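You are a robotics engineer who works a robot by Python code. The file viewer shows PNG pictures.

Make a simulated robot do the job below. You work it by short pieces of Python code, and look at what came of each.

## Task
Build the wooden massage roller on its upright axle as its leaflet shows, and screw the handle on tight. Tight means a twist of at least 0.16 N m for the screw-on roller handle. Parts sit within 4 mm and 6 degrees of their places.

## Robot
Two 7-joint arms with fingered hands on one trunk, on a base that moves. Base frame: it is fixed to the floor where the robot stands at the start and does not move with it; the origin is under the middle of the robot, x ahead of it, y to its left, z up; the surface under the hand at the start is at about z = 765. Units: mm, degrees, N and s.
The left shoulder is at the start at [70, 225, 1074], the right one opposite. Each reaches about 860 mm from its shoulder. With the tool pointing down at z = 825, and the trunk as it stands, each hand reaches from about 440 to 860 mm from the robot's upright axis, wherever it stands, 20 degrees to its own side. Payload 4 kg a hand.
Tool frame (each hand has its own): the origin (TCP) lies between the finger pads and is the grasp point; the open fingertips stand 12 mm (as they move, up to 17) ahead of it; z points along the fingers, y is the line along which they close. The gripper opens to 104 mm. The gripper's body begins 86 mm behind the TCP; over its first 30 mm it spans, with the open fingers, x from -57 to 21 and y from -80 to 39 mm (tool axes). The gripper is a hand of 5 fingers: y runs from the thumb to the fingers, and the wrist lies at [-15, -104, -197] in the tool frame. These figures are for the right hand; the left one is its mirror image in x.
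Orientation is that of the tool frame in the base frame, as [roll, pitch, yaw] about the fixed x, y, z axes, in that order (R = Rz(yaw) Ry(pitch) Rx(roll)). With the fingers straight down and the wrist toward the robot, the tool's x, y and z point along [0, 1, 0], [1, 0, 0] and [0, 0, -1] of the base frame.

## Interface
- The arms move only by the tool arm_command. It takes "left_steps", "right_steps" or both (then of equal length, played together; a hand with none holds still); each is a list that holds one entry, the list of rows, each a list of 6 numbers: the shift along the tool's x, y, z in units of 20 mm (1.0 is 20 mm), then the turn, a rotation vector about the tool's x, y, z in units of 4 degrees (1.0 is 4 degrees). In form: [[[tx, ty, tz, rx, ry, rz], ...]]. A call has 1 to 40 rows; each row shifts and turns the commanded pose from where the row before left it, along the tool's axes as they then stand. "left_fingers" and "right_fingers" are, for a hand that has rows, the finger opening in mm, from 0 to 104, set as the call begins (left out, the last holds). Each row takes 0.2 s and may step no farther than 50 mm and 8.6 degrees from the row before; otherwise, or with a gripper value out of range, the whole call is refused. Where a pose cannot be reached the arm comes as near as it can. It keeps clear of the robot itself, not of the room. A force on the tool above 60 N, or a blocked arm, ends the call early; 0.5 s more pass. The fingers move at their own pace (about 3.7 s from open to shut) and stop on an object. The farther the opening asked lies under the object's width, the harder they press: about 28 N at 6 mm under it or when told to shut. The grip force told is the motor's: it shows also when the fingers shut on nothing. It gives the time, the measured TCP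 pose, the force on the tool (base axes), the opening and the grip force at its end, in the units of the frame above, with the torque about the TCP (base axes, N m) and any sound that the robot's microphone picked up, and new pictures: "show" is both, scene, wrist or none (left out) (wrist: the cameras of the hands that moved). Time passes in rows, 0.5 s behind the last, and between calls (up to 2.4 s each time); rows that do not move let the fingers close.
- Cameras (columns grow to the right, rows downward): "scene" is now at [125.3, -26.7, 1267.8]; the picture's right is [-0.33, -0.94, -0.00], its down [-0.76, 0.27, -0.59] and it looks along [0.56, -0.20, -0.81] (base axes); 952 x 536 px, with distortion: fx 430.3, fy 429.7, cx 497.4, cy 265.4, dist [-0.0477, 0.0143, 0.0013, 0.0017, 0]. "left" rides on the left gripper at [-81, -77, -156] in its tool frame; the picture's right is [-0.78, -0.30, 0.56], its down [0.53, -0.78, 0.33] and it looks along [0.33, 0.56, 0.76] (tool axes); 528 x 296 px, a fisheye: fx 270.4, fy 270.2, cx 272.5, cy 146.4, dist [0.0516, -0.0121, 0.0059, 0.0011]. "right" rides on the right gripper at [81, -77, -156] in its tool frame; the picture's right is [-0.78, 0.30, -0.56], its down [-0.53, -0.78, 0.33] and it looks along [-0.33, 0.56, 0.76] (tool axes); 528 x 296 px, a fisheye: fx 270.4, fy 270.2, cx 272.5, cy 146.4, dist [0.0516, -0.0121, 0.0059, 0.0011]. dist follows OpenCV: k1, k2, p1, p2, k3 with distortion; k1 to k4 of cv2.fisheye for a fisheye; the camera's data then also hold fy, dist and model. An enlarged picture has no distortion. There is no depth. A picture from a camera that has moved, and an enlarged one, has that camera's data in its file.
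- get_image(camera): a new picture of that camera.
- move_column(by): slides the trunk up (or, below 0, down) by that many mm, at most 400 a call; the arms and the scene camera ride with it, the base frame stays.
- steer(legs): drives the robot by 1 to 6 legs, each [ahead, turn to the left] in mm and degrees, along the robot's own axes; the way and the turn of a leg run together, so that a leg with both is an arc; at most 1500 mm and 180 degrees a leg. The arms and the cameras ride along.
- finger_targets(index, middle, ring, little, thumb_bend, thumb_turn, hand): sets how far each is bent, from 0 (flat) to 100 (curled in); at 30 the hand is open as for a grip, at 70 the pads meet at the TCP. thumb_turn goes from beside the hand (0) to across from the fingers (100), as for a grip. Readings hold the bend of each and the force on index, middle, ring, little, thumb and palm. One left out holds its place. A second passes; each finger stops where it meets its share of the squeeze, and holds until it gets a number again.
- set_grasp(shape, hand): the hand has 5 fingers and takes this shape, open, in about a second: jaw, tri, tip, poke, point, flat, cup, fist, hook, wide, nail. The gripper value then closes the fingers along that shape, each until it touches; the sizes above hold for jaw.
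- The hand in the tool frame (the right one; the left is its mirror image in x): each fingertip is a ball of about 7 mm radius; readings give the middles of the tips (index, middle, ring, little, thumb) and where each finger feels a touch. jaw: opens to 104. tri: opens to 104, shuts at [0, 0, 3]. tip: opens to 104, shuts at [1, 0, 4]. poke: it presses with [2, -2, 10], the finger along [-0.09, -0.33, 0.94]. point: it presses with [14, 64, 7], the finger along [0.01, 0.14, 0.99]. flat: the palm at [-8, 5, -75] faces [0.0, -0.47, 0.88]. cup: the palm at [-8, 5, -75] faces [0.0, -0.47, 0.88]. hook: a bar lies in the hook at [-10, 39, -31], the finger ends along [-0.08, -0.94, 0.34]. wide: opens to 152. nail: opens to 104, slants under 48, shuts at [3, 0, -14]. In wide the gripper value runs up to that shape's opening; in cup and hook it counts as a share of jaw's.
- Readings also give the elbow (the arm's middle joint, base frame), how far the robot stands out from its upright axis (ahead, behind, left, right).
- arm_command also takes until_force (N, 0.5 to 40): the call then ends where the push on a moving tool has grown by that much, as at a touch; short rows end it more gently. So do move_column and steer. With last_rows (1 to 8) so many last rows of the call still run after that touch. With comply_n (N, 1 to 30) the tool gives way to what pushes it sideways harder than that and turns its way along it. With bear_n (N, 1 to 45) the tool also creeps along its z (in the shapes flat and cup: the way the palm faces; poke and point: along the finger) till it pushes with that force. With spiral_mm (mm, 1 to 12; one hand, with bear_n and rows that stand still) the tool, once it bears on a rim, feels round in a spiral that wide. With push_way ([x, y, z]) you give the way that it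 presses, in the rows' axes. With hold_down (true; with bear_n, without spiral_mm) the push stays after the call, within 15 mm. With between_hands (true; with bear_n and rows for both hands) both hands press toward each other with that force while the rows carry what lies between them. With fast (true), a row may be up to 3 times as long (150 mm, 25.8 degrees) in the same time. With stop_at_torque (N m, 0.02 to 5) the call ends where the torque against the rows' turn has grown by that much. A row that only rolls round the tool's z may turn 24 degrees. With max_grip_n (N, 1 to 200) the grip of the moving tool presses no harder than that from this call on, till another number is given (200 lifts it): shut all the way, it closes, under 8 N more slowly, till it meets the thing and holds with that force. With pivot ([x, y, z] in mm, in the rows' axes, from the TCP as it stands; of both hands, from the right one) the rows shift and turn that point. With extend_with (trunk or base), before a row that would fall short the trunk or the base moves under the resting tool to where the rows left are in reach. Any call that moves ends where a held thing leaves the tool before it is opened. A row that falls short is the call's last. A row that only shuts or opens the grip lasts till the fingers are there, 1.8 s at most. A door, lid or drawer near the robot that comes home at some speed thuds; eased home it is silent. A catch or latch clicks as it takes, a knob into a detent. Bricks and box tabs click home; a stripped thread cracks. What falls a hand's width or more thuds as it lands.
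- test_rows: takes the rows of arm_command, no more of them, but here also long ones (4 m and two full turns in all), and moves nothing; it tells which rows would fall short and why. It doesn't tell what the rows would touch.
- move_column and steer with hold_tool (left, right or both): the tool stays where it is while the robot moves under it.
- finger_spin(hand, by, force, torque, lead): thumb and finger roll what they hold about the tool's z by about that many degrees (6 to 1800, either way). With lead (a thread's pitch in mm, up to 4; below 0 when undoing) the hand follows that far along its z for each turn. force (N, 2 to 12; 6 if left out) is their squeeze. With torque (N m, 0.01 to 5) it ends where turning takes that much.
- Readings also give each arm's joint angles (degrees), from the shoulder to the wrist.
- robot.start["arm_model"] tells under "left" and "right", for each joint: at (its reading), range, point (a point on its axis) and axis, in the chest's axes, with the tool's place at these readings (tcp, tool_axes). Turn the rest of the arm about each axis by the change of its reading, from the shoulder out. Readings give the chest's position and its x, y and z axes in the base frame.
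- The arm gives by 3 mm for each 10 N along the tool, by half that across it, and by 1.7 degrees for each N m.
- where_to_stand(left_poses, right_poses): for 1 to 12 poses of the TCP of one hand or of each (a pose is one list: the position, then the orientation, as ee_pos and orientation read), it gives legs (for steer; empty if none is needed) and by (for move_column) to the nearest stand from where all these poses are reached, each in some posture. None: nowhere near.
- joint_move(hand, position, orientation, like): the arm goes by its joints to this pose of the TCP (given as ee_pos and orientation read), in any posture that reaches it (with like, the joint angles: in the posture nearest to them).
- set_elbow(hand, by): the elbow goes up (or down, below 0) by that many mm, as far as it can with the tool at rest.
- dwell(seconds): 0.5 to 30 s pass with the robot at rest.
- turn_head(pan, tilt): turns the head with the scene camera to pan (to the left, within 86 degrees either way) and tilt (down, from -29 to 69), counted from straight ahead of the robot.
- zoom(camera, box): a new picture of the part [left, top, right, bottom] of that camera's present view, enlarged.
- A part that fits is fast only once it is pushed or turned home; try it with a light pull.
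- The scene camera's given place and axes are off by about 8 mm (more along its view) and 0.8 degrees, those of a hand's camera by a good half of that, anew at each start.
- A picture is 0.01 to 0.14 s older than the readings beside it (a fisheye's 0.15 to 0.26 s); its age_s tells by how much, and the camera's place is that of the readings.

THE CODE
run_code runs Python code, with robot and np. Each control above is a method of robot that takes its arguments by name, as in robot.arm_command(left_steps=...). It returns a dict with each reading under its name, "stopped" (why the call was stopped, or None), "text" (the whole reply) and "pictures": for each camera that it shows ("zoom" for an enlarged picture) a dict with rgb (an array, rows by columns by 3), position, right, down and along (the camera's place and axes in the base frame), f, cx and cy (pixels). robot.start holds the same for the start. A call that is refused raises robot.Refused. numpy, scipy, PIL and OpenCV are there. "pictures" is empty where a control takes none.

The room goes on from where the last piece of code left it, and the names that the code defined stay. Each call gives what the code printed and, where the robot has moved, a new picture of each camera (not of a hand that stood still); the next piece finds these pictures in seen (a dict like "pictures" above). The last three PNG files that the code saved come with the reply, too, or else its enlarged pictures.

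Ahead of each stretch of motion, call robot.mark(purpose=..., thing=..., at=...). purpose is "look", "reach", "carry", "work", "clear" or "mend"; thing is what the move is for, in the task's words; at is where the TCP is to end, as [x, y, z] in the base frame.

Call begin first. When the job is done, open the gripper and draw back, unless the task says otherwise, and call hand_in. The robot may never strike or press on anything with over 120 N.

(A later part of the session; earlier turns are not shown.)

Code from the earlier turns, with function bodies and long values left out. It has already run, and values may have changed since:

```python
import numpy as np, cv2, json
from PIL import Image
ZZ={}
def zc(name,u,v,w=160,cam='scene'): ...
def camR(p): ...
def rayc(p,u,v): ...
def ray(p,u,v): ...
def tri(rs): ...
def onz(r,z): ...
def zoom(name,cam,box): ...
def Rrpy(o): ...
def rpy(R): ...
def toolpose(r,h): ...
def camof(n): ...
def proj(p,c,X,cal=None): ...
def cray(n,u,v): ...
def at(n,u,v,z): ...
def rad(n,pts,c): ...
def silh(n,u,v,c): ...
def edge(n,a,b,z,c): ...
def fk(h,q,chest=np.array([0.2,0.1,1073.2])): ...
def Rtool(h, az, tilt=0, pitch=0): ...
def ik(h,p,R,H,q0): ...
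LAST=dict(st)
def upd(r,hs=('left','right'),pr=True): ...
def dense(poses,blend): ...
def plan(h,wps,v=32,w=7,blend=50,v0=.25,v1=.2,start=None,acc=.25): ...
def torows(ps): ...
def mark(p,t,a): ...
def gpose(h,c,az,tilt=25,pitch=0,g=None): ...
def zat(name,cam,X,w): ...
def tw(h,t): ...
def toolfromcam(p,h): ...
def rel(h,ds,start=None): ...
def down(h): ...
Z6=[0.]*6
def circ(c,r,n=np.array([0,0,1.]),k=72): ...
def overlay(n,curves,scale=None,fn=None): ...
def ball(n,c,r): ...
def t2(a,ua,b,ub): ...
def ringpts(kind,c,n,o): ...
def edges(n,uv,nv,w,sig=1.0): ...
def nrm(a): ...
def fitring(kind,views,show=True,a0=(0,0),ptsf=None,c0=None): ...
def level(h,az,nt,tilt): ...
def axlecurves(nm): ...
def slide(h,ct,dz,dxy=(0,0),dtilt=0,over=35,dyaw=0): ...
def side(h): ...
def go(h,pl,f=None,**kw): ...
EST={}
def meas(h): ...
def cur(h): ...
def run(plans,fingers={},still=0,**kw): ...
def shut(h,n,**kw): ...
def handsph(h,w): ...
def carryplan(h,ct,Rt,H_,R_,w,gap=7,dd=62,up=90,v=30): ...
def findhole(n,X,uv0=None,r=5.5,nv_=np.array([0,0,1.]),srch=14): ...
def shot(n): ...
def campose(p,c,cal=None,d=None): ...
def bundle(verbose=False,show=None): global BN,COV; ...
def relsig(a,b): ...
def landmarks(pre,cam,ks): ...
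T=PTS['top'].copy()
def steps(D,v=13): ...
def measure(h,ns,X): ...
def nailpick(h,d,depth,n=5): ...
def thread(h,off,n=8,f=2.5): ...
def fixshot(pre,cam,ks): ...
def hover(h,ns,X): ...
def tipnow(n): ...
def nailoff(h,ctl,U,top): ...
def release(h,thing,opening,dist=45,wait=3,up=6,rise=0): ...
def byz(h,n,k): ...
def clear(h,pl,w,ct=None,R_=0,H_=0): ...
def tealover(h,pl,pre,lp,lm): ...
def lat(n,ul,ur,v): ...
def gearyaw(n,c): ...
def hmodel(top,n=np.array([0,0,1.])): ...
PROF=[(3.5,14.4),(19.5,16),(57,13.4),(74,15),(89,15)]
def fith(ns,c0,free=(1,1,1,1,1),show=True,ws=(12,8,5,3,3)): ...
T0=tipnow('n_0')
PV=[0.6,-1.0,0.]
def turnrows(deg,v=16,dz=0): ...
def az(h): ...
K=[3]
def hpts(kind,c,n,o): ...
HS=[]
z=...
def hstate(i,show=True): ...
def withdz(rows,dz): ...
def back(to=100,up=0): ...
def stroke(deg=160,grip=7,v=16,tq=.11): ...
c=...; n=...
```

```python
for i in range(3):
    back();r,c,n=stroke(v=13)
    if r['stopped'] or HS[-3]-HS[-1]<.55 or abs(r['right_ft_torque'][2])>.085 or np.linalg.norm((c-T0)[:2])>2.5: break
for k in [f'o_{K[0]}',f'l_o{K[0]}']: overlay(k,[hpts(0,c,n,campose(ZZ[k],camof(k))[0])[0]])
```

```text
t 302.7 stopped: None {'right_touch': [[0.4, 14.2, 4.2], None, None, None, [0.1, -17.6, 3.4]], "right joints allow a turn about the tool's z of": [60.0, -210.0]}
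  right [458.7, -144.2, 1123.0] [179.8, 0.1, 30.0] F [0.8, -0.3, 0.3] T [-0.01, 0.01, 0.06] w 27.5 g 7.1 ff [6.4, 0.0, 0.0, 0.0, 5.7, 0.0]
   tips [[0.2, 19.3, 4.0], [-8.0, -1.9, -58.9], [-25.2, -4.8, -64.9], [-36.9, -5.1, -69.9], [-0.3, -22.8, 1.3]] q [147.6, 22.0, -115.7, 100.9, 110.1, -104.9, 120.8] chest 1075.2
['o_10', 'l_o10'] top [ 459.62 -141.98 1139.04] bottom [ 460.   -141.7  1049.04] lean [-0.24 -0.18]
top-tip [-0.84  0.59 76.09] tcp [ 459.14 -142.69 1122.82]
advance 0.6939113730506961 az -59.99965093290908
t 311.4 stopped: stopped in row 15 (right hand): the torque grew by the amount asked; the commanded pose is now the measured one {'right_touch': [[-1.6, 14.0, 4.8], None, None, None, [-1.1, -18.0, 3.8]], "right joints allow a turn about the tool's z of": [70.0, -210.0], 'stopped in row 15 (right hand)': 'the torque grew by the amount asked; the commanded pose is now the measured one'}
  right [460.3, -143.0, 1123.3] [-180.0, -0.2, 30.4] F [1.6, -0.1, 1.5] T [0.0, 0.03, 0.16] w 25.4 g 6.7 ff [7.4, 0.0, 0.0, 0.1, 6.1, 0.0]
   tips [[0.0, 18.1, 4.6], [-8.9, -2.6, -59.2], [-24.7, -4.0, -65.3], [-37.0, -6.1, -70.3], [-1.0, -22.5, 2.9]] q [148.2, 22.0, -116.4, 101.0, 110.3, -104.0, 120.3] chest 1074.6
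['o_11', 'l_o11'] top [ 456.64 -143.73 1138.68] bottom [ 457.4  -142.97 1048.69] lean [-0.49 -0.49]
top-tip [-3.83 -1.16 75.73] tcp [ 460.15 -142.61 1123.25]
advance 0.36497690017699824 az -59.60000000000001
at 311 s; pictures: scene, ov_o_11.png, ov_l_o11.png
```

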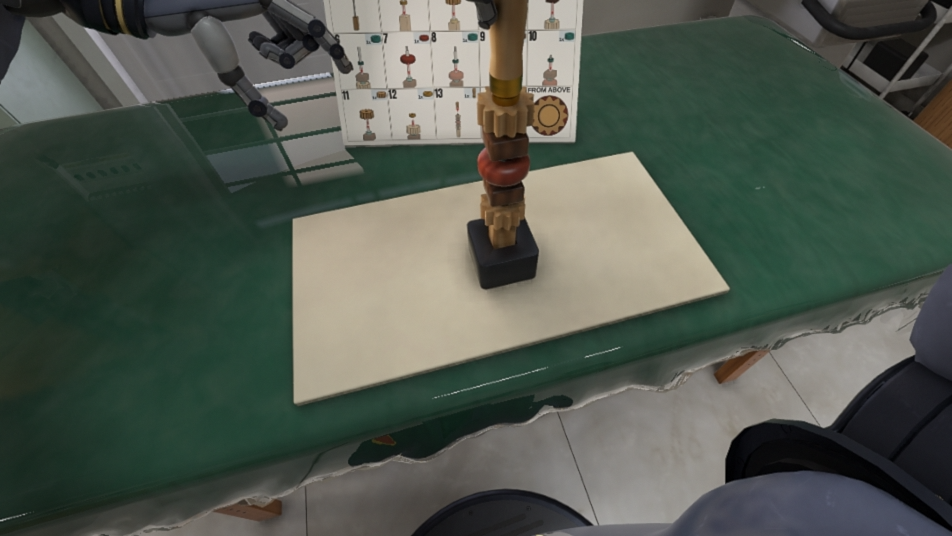

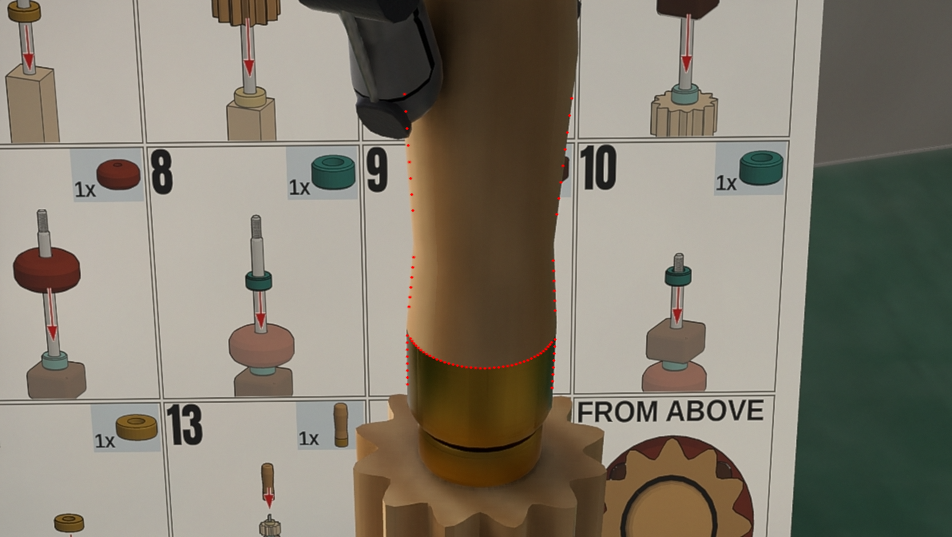

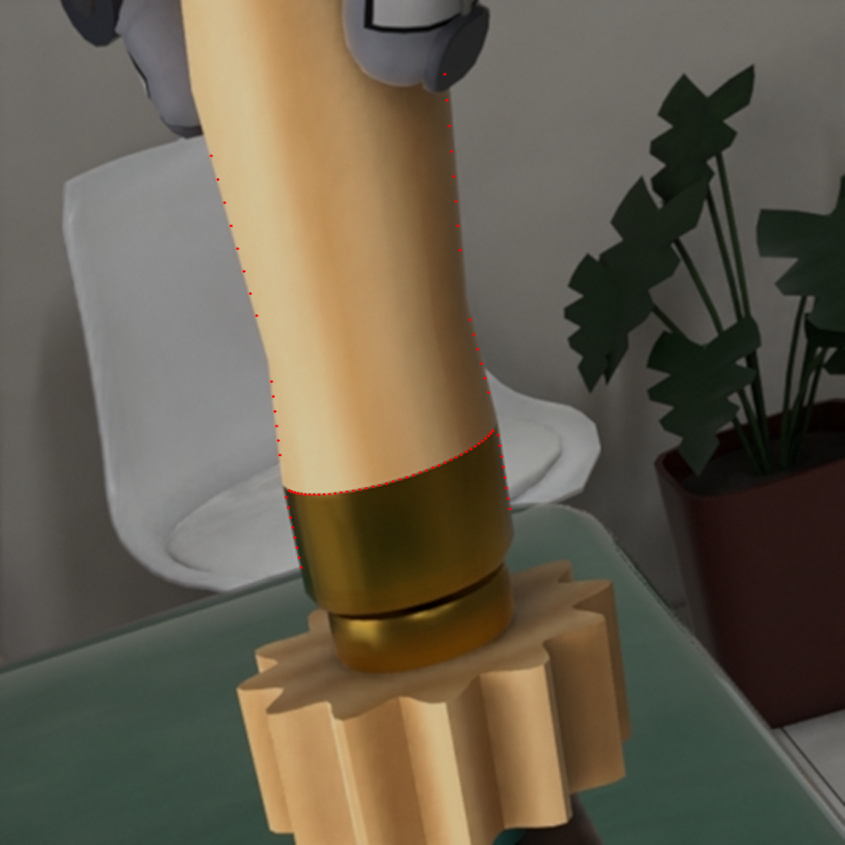

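```python
zc('p_0',495,240,190)
r=upd(robot.arm_command(right_steps=[[Z6]+turnrows(-50,v=20)],right_fingers=41,pivot=PV),('right',));EST['right']=meas('right')
K[0]+=1;c,n=hstate(K[0],False);HS.append(c[2])
cr,_=fith([f'r_o{K[0]}'],c,(1,1,0,0,0),False);pc,Rc=toolfromcam(ZZ[f'r_o{K[0]}'],'right');print('in tool',Rc.T@(cr-pc),cur('right')[1].T@(c-cur('right')[0]))
zc('p_1',495,240,190)
Image.fromarray(np.hstack([ZZ[k]['rgb'][:,320:720] for k in ['a_stand','p_0','p_1']])).save('stand.png')
Image.fromarray(np.hstack([ZZ[k]['rgb'] for k in ['r_o10',f'r_o{K[0]}']])).save('inhand.png')
```

```text
t 313.8 stopped: None {"right joints allow a turn about the tool's z of": [110.0, -160.0]}
  right [461.6, -143.5, 1122.3] [179.7, 0.2, 80.4] F [0.3, -0.5, -0.5] T [0.01, 0.01, 0.03] w 41.2 g 0.1 ff [0.0, 0.0, 0.0, 0.1, 0.1, 0.0]
   tips [[0.2, 28.1, 3.6], [-9.7, -3.5, -48.5], [-24.2, -6.7, -56.1], [-36.0, -8.1, -61.6], [-0.5, -28.3, 2.9]] q [144.8, 39.9, -106.8, 113.2, 98.7, -85.6, 78.3] chest 1074.8
['o_12', 'l_o12'] top [ 461.91 -142.92 1138.44] bottom [ 461.37 -142.89 1048.44] lean [ 0.34 -0.02]
top-tip [ 1.44 -0.34 75.49] tcp [ 461.48 -142.97 1122.54]
['r_o12'] top [ 462.67 -142.77 1138.44] bottom [ 462.67 -142.77 1048.44] lean [-0. -0.]
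in tool [  0.02   1.35 -15.74] [  0.08   0.49 -15.9 ]
at 314 s; pictures: scene, right, stand.png, inhand.png
```

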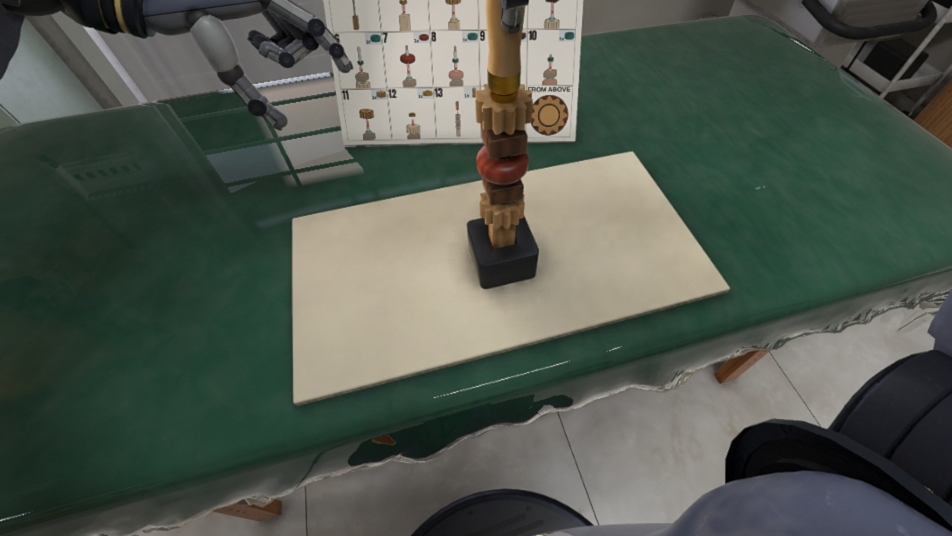

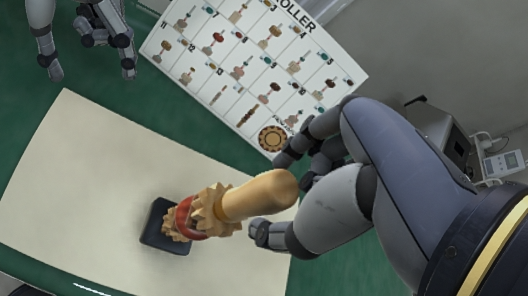

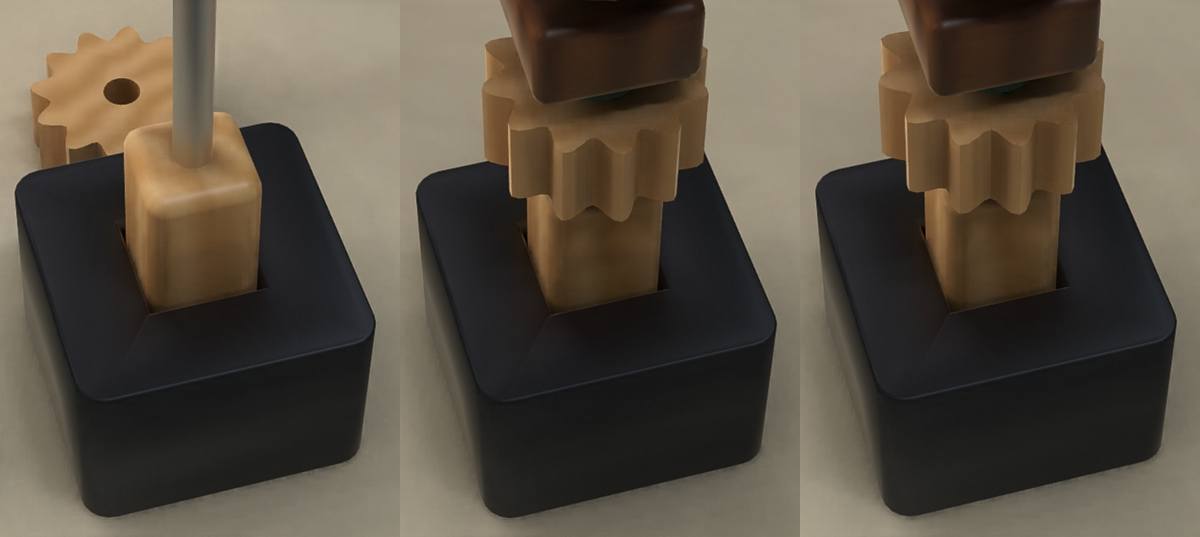

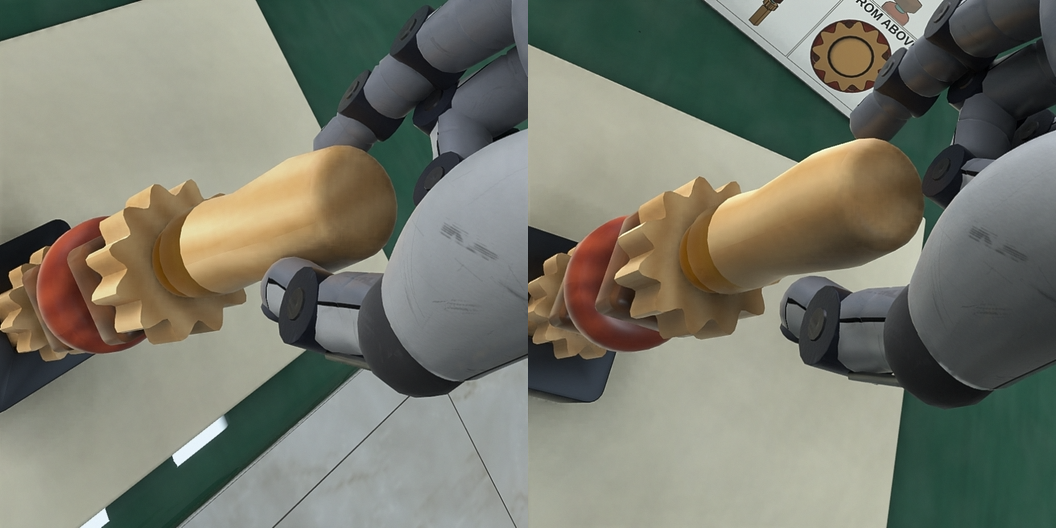

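```python
rows=[Z6]+[[0,0,0,0,0,.5]]*24
r=upd(robot.arm_command(right_steps=[rows],right_fingers=0,max_grip_n=17,stop_at_torque=.21,pivot=[.3,-.8,0]),('right',));EST['right']=meas('right');print(az('right'));print([l for l in r['text'].split('\n') if 'sound' in l or 'heard' in l or 'torque' in l])
K[0]+=1;c,n=hstate(K[0],True);HS.append(c[2])
```

```text
t 318.6 stopped: stopped in row 10 (right hand): the torque grew by the amount asked; the commanded pose is now the measured one {'right_touch': [[-0.1, 15.0, 4.7], None, None, None, [-0.5, -16.1, 2.6]], "right joints allow a turn about the tool's z of": [100.0, -180.0], 'stopped in row 10 (right hand)': 'the torque grew by the amount asked; the commanded pose is now the measured one'}
  right [459.5, -144.9, 1123.9] [179.6, -0.3, 64.1] F [-0.8, -1.5, -0.5] T [0.01, -0.02, 0.15] w 26.0 g 16.8 ff [14.7, 0.1, 0.0, 0.0, 15.7, 0.0]
   tips [[0.0, 19.0, 3.3], [-7.8, -2.0, -58.1], [-25.4, -4.1, -66.4], [-37.1, -4.8, -70.6], [-0.8, -20.7, 3.0]] q [146.9, 34.3, -109.8, 111.1, 100.3, -91.8, 93.8] chest 1074.2
-25.90209441955825
['left_ft_torque: [-0.01, 0.01, -0.01]', 'right_ft_torque: [0.01, -0.02, 0.15]', 'stopped in row 10 (right hand): the torque grew by the amount asked; the commanded pose is now the measured one']
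['o_13', 'l_o13'] top [ 461.05 -143.08 1138.6 ] bottom [ 460.95 -142.91 1048.6 ] lean [ 0.07 -0.11]
top-tip [ 0.58 -0.51 75.65] tcp [ 459.97 -144.23 1123.54]
at 319 s; pictures: scene, right, ov_o_13.png, ov_l_o13.png
```

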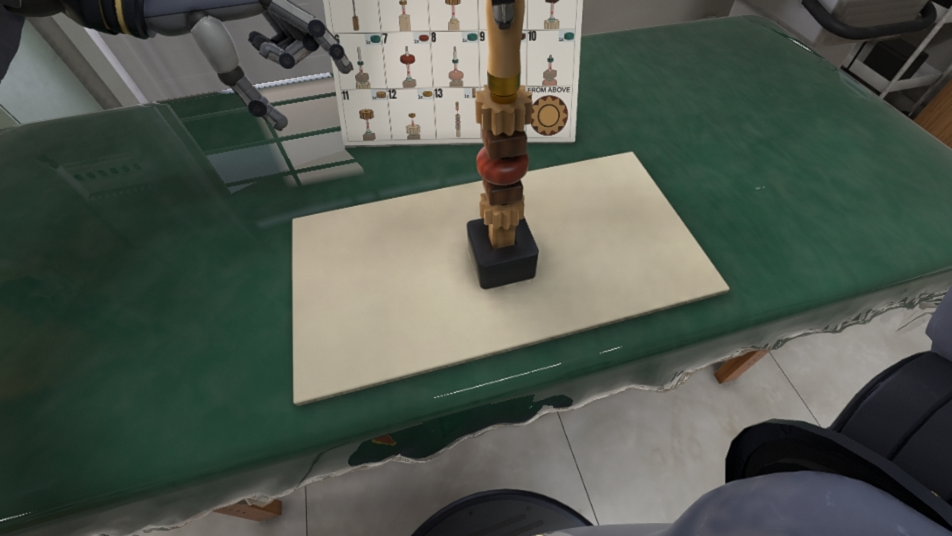

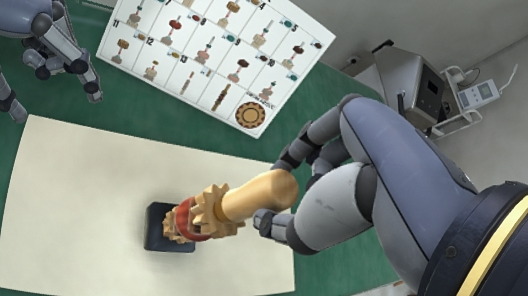

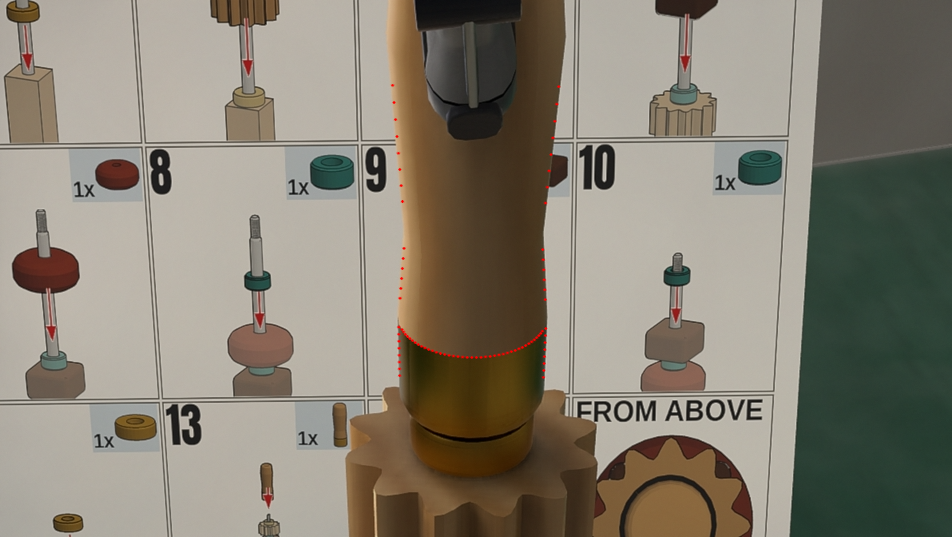

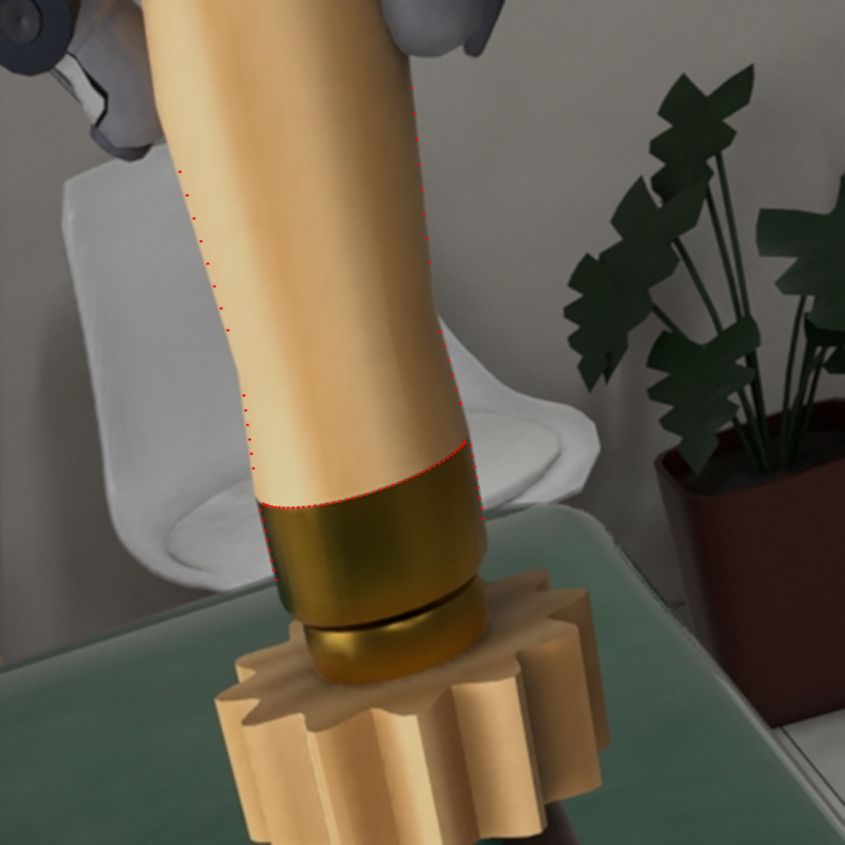

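```python
zc('p_2',495,240,190)
r=upd(robot.arm_command(right_steps=[[[0,0,0,0,0,.4]]*5],stop_at_torque=.13,pivot=[.3,-.8,0]),('right',));EST['right']=meas('right');print(az('right'));print([l for l in r['text'].split('\n') if 'sound' in l or 'heard' in l or 'torque' in l])
K[0]+=1;c,n=hstate(K[0],False);HS.append(c[2]);zc('p_3',495,240,190)
Image.fromarray(np.hstack([ZZ[k]['rgb'][:,320:720] for k in ['p_1','p_2','p_3']])).save('stand.png')
Image.fromarray(np.hstack([cv2.resize(ZZ[f'r_o{i}']['rgb'][110:340,170:410],None,fx=2,fy=2) for i in (12,13,14)])).save('inhand.png')
```

```text
t 319.8 stopped: None {'right_touch': [[0.5, 15.1, 3.9], None, None, None, [-0.8, -15.5, 2.8]], "right joints allow a turn about the tool's z of": [90.0, -190.0]}
  right [459.7, -144.4, 1124.1] [179.7, -0.3, 56.4] F [-0.3, -0.5, 0.0] T [0.02, 0.02, 0.28] w 25.4 g 17.2 ff [15.1, 0.0, 0.0, 0.0, 15.1, 0.1]
   tips [[0.0, 19.0, 3.3], [-7.8, -2.0, -58.1], [-25.4, -4.1, -66.4], [-37.1, -4.8, -70.6], [-0.8, -20.7, 3.0]] q [147.2, 31.5, -110.8, 109.3, 101.8, -95.1, 100.5] chest 1074.2
-33.6015708035039
['left_ft_torque: [-0.01, -0.03, 0.0]', 'right_ft_torque: [0.02, 0.02, 0.28]']
['o_14', 'l_o14'] top [ 461.52 -143.71 1138.37] bottom [ 461.   -142.94 1048.38] lean [ 0.33 -0.49]
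top-tip [ 1.05 -1.14 75.42] tcp [ 459.33 -143.69 1123.75]
at 320 s; pictures: scene, right, stand.png, inhand.png
```

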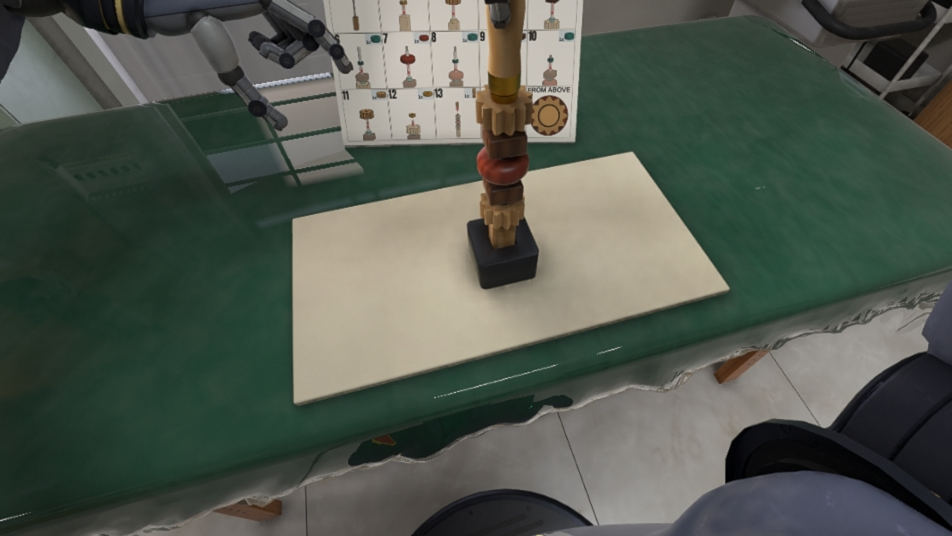

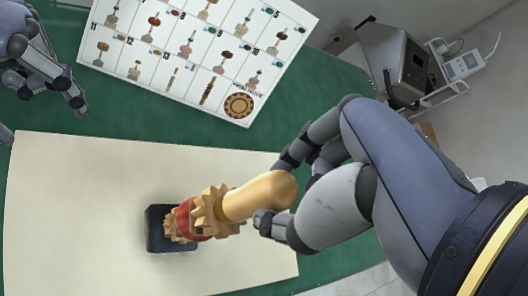

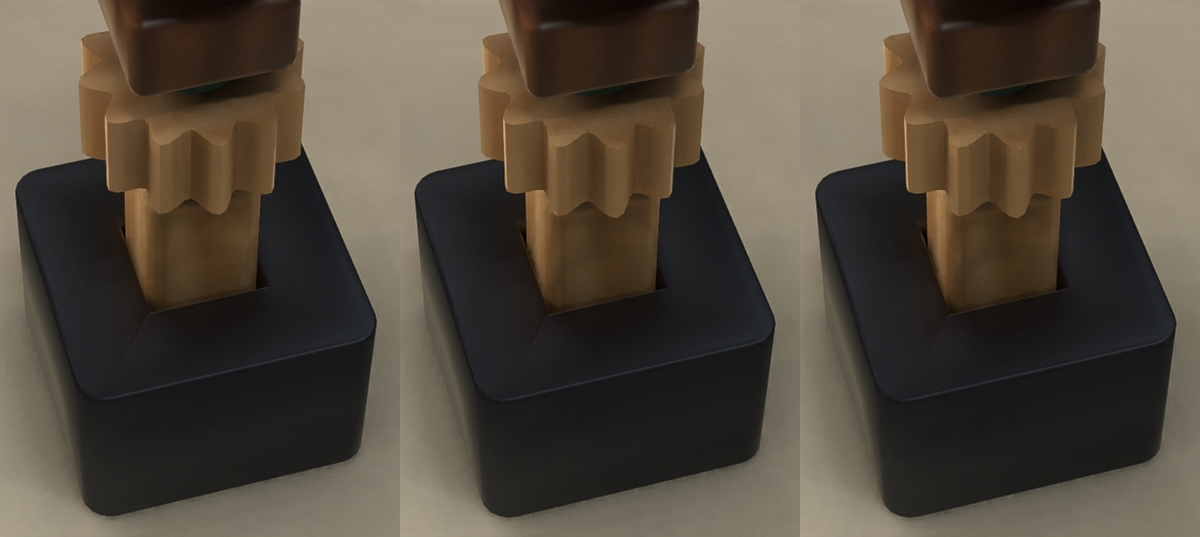

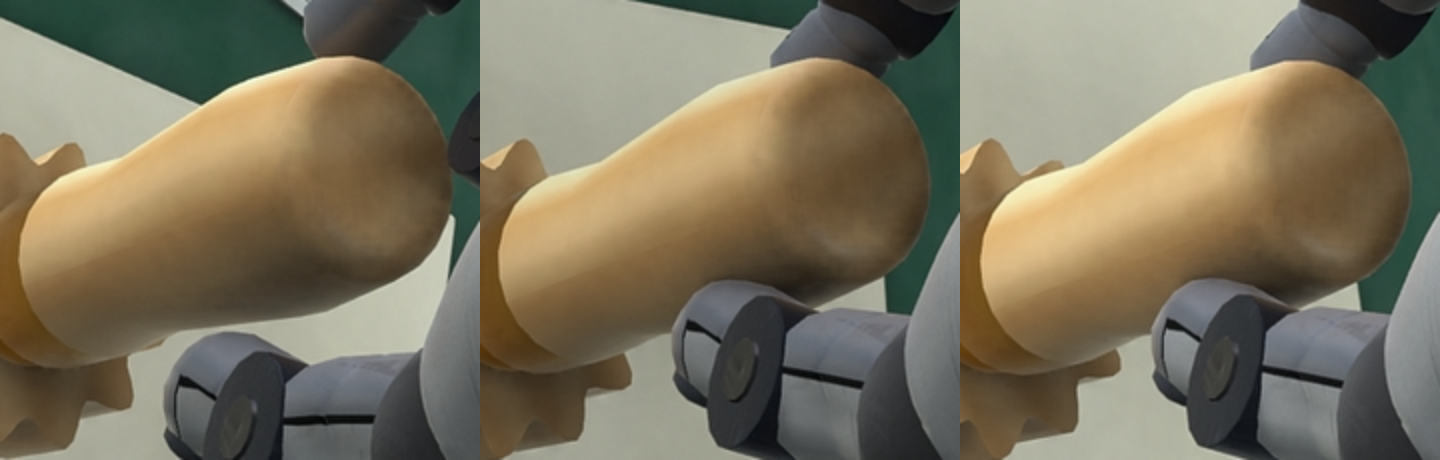

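```python
p,R=cur('right');rest=(np.array([450,-365,1120.]),Rtool('right',25,5))
mark('clear','screw-on roller handle',rest[0])
pl=[(p,R)]+plan('right',[(p+side('right')*12+[0,0,48],R),(p+[-15,-110,45],Rtool('right',-10)),rest],blend=[18,50],v=26,v0=.2)
r=go('right',pl,70)
print([l for l in r['text'].split('\n') if 'sound' in l or 'heard' in l])
K[0]+=1;c,n=hstate(K[0],False)
zoom('q_1','scene',[400,60,610,178]);zc('q_2',495,210,190);zat('l40','left',T-[0,0,90],230)
for k in ['q_1','q_2','l40']: Image.fromarray(ZZ[k]['rgb']).save(k+'.png')
ax=lambda z:np.r_[T[:2]+(c[:2]-T[:2])*(z-790)/(1138-790),z]
print('gear yaws',gearyaw('q_1',ax(1037.4)),gearyaw('q_2',ax(901.5)))
```

```text
rows 15
t 324.3 stopped: None {"right joints allow a turn about the tool's z of": [130.0, -90.0]}
  right [449.9, -365.2, 1119.3] [-180.0, -5.0, 114.4] F [-0.2, 0.7, -0.3] T [0.0, 0.0, -0.02] w 69.4 g 0.1 ff [0.0, 0.0, 0.0, 0.0, 0.1, 0.1]
   tips [[0.3, 42.1, 4.3], [-8.3, -3.5, -48.2], [-25.1, -6.7, -54.7], [-36.2, -7.8, -61.5], [-0.2, -42.9, 2.9]] q [141.0, 77.2, -104.0, 101.0, 111.1, -85.3, 5.9] chest 1073.8
  meas-pred [-1.58  0.31 -1.47]
[]
['o_15', 'l_o15'] top [ 461.2  -143.72 1138.48] bottom [ 460.92 -142.97 1048.48] lean [ 0.18 -0.48]
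top-tip [ 0.73 -1.15 75.53] tcp [ 449.53 -364.91 1119.56]
gear yaws 24.0 23.0
at 324 s; pictures: scene, right, q_1.png, q_2.png, l40.png
```

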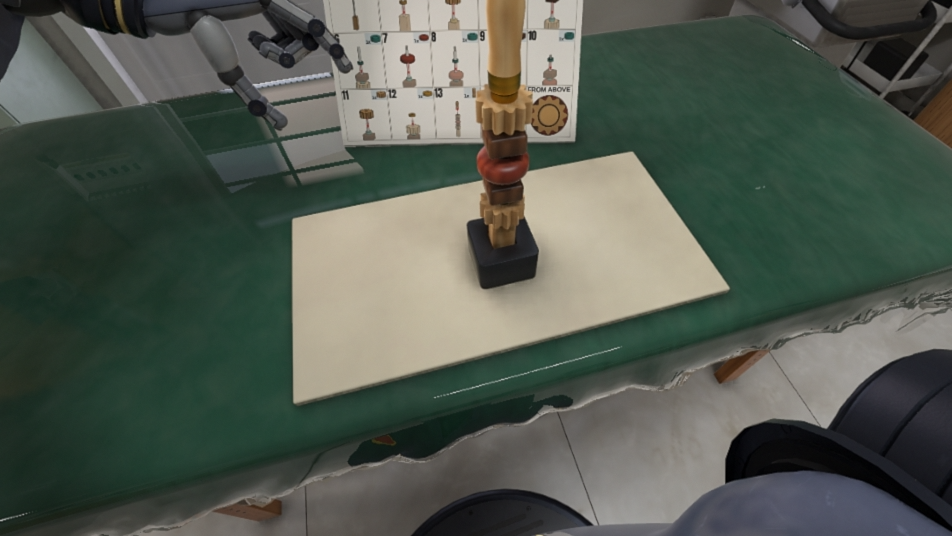

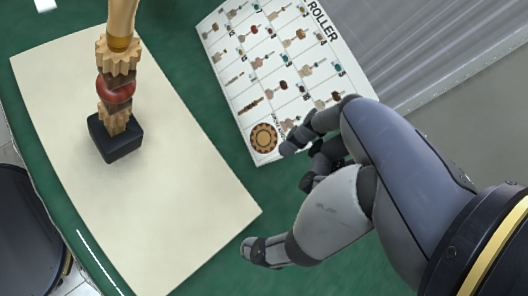

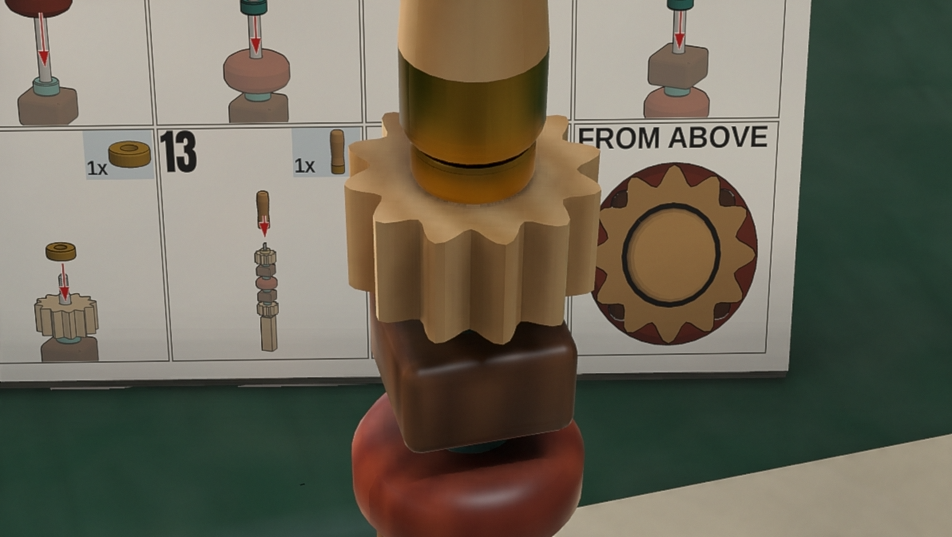

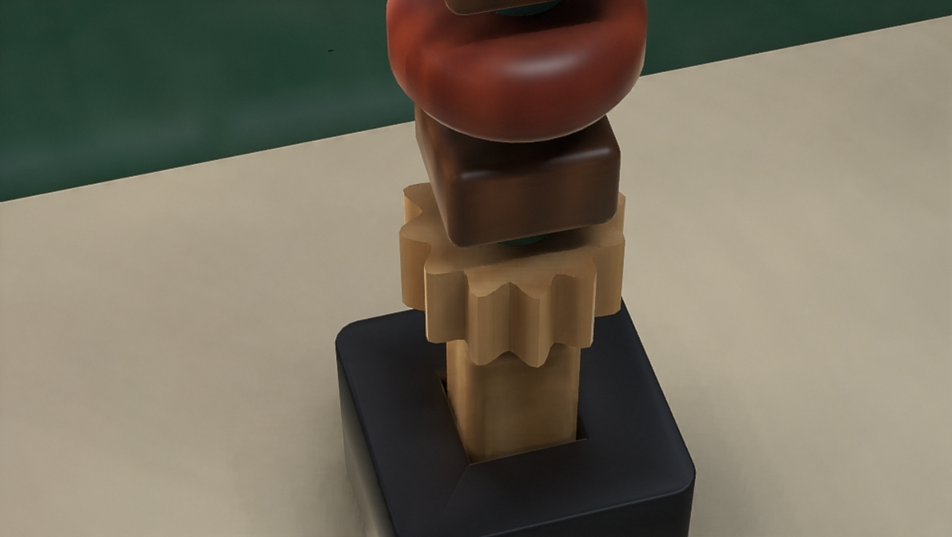

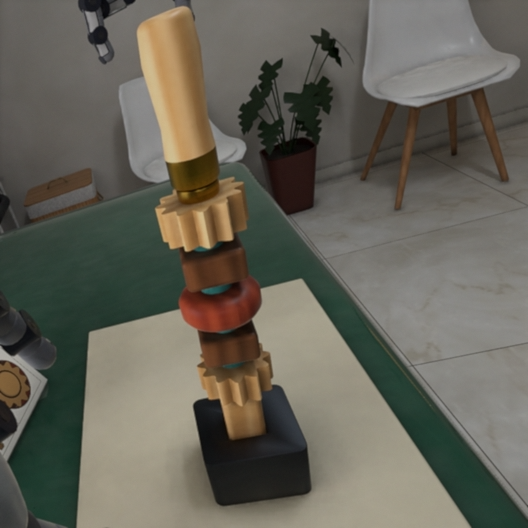

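Request:
hand_in()

```text
Handed in.
```

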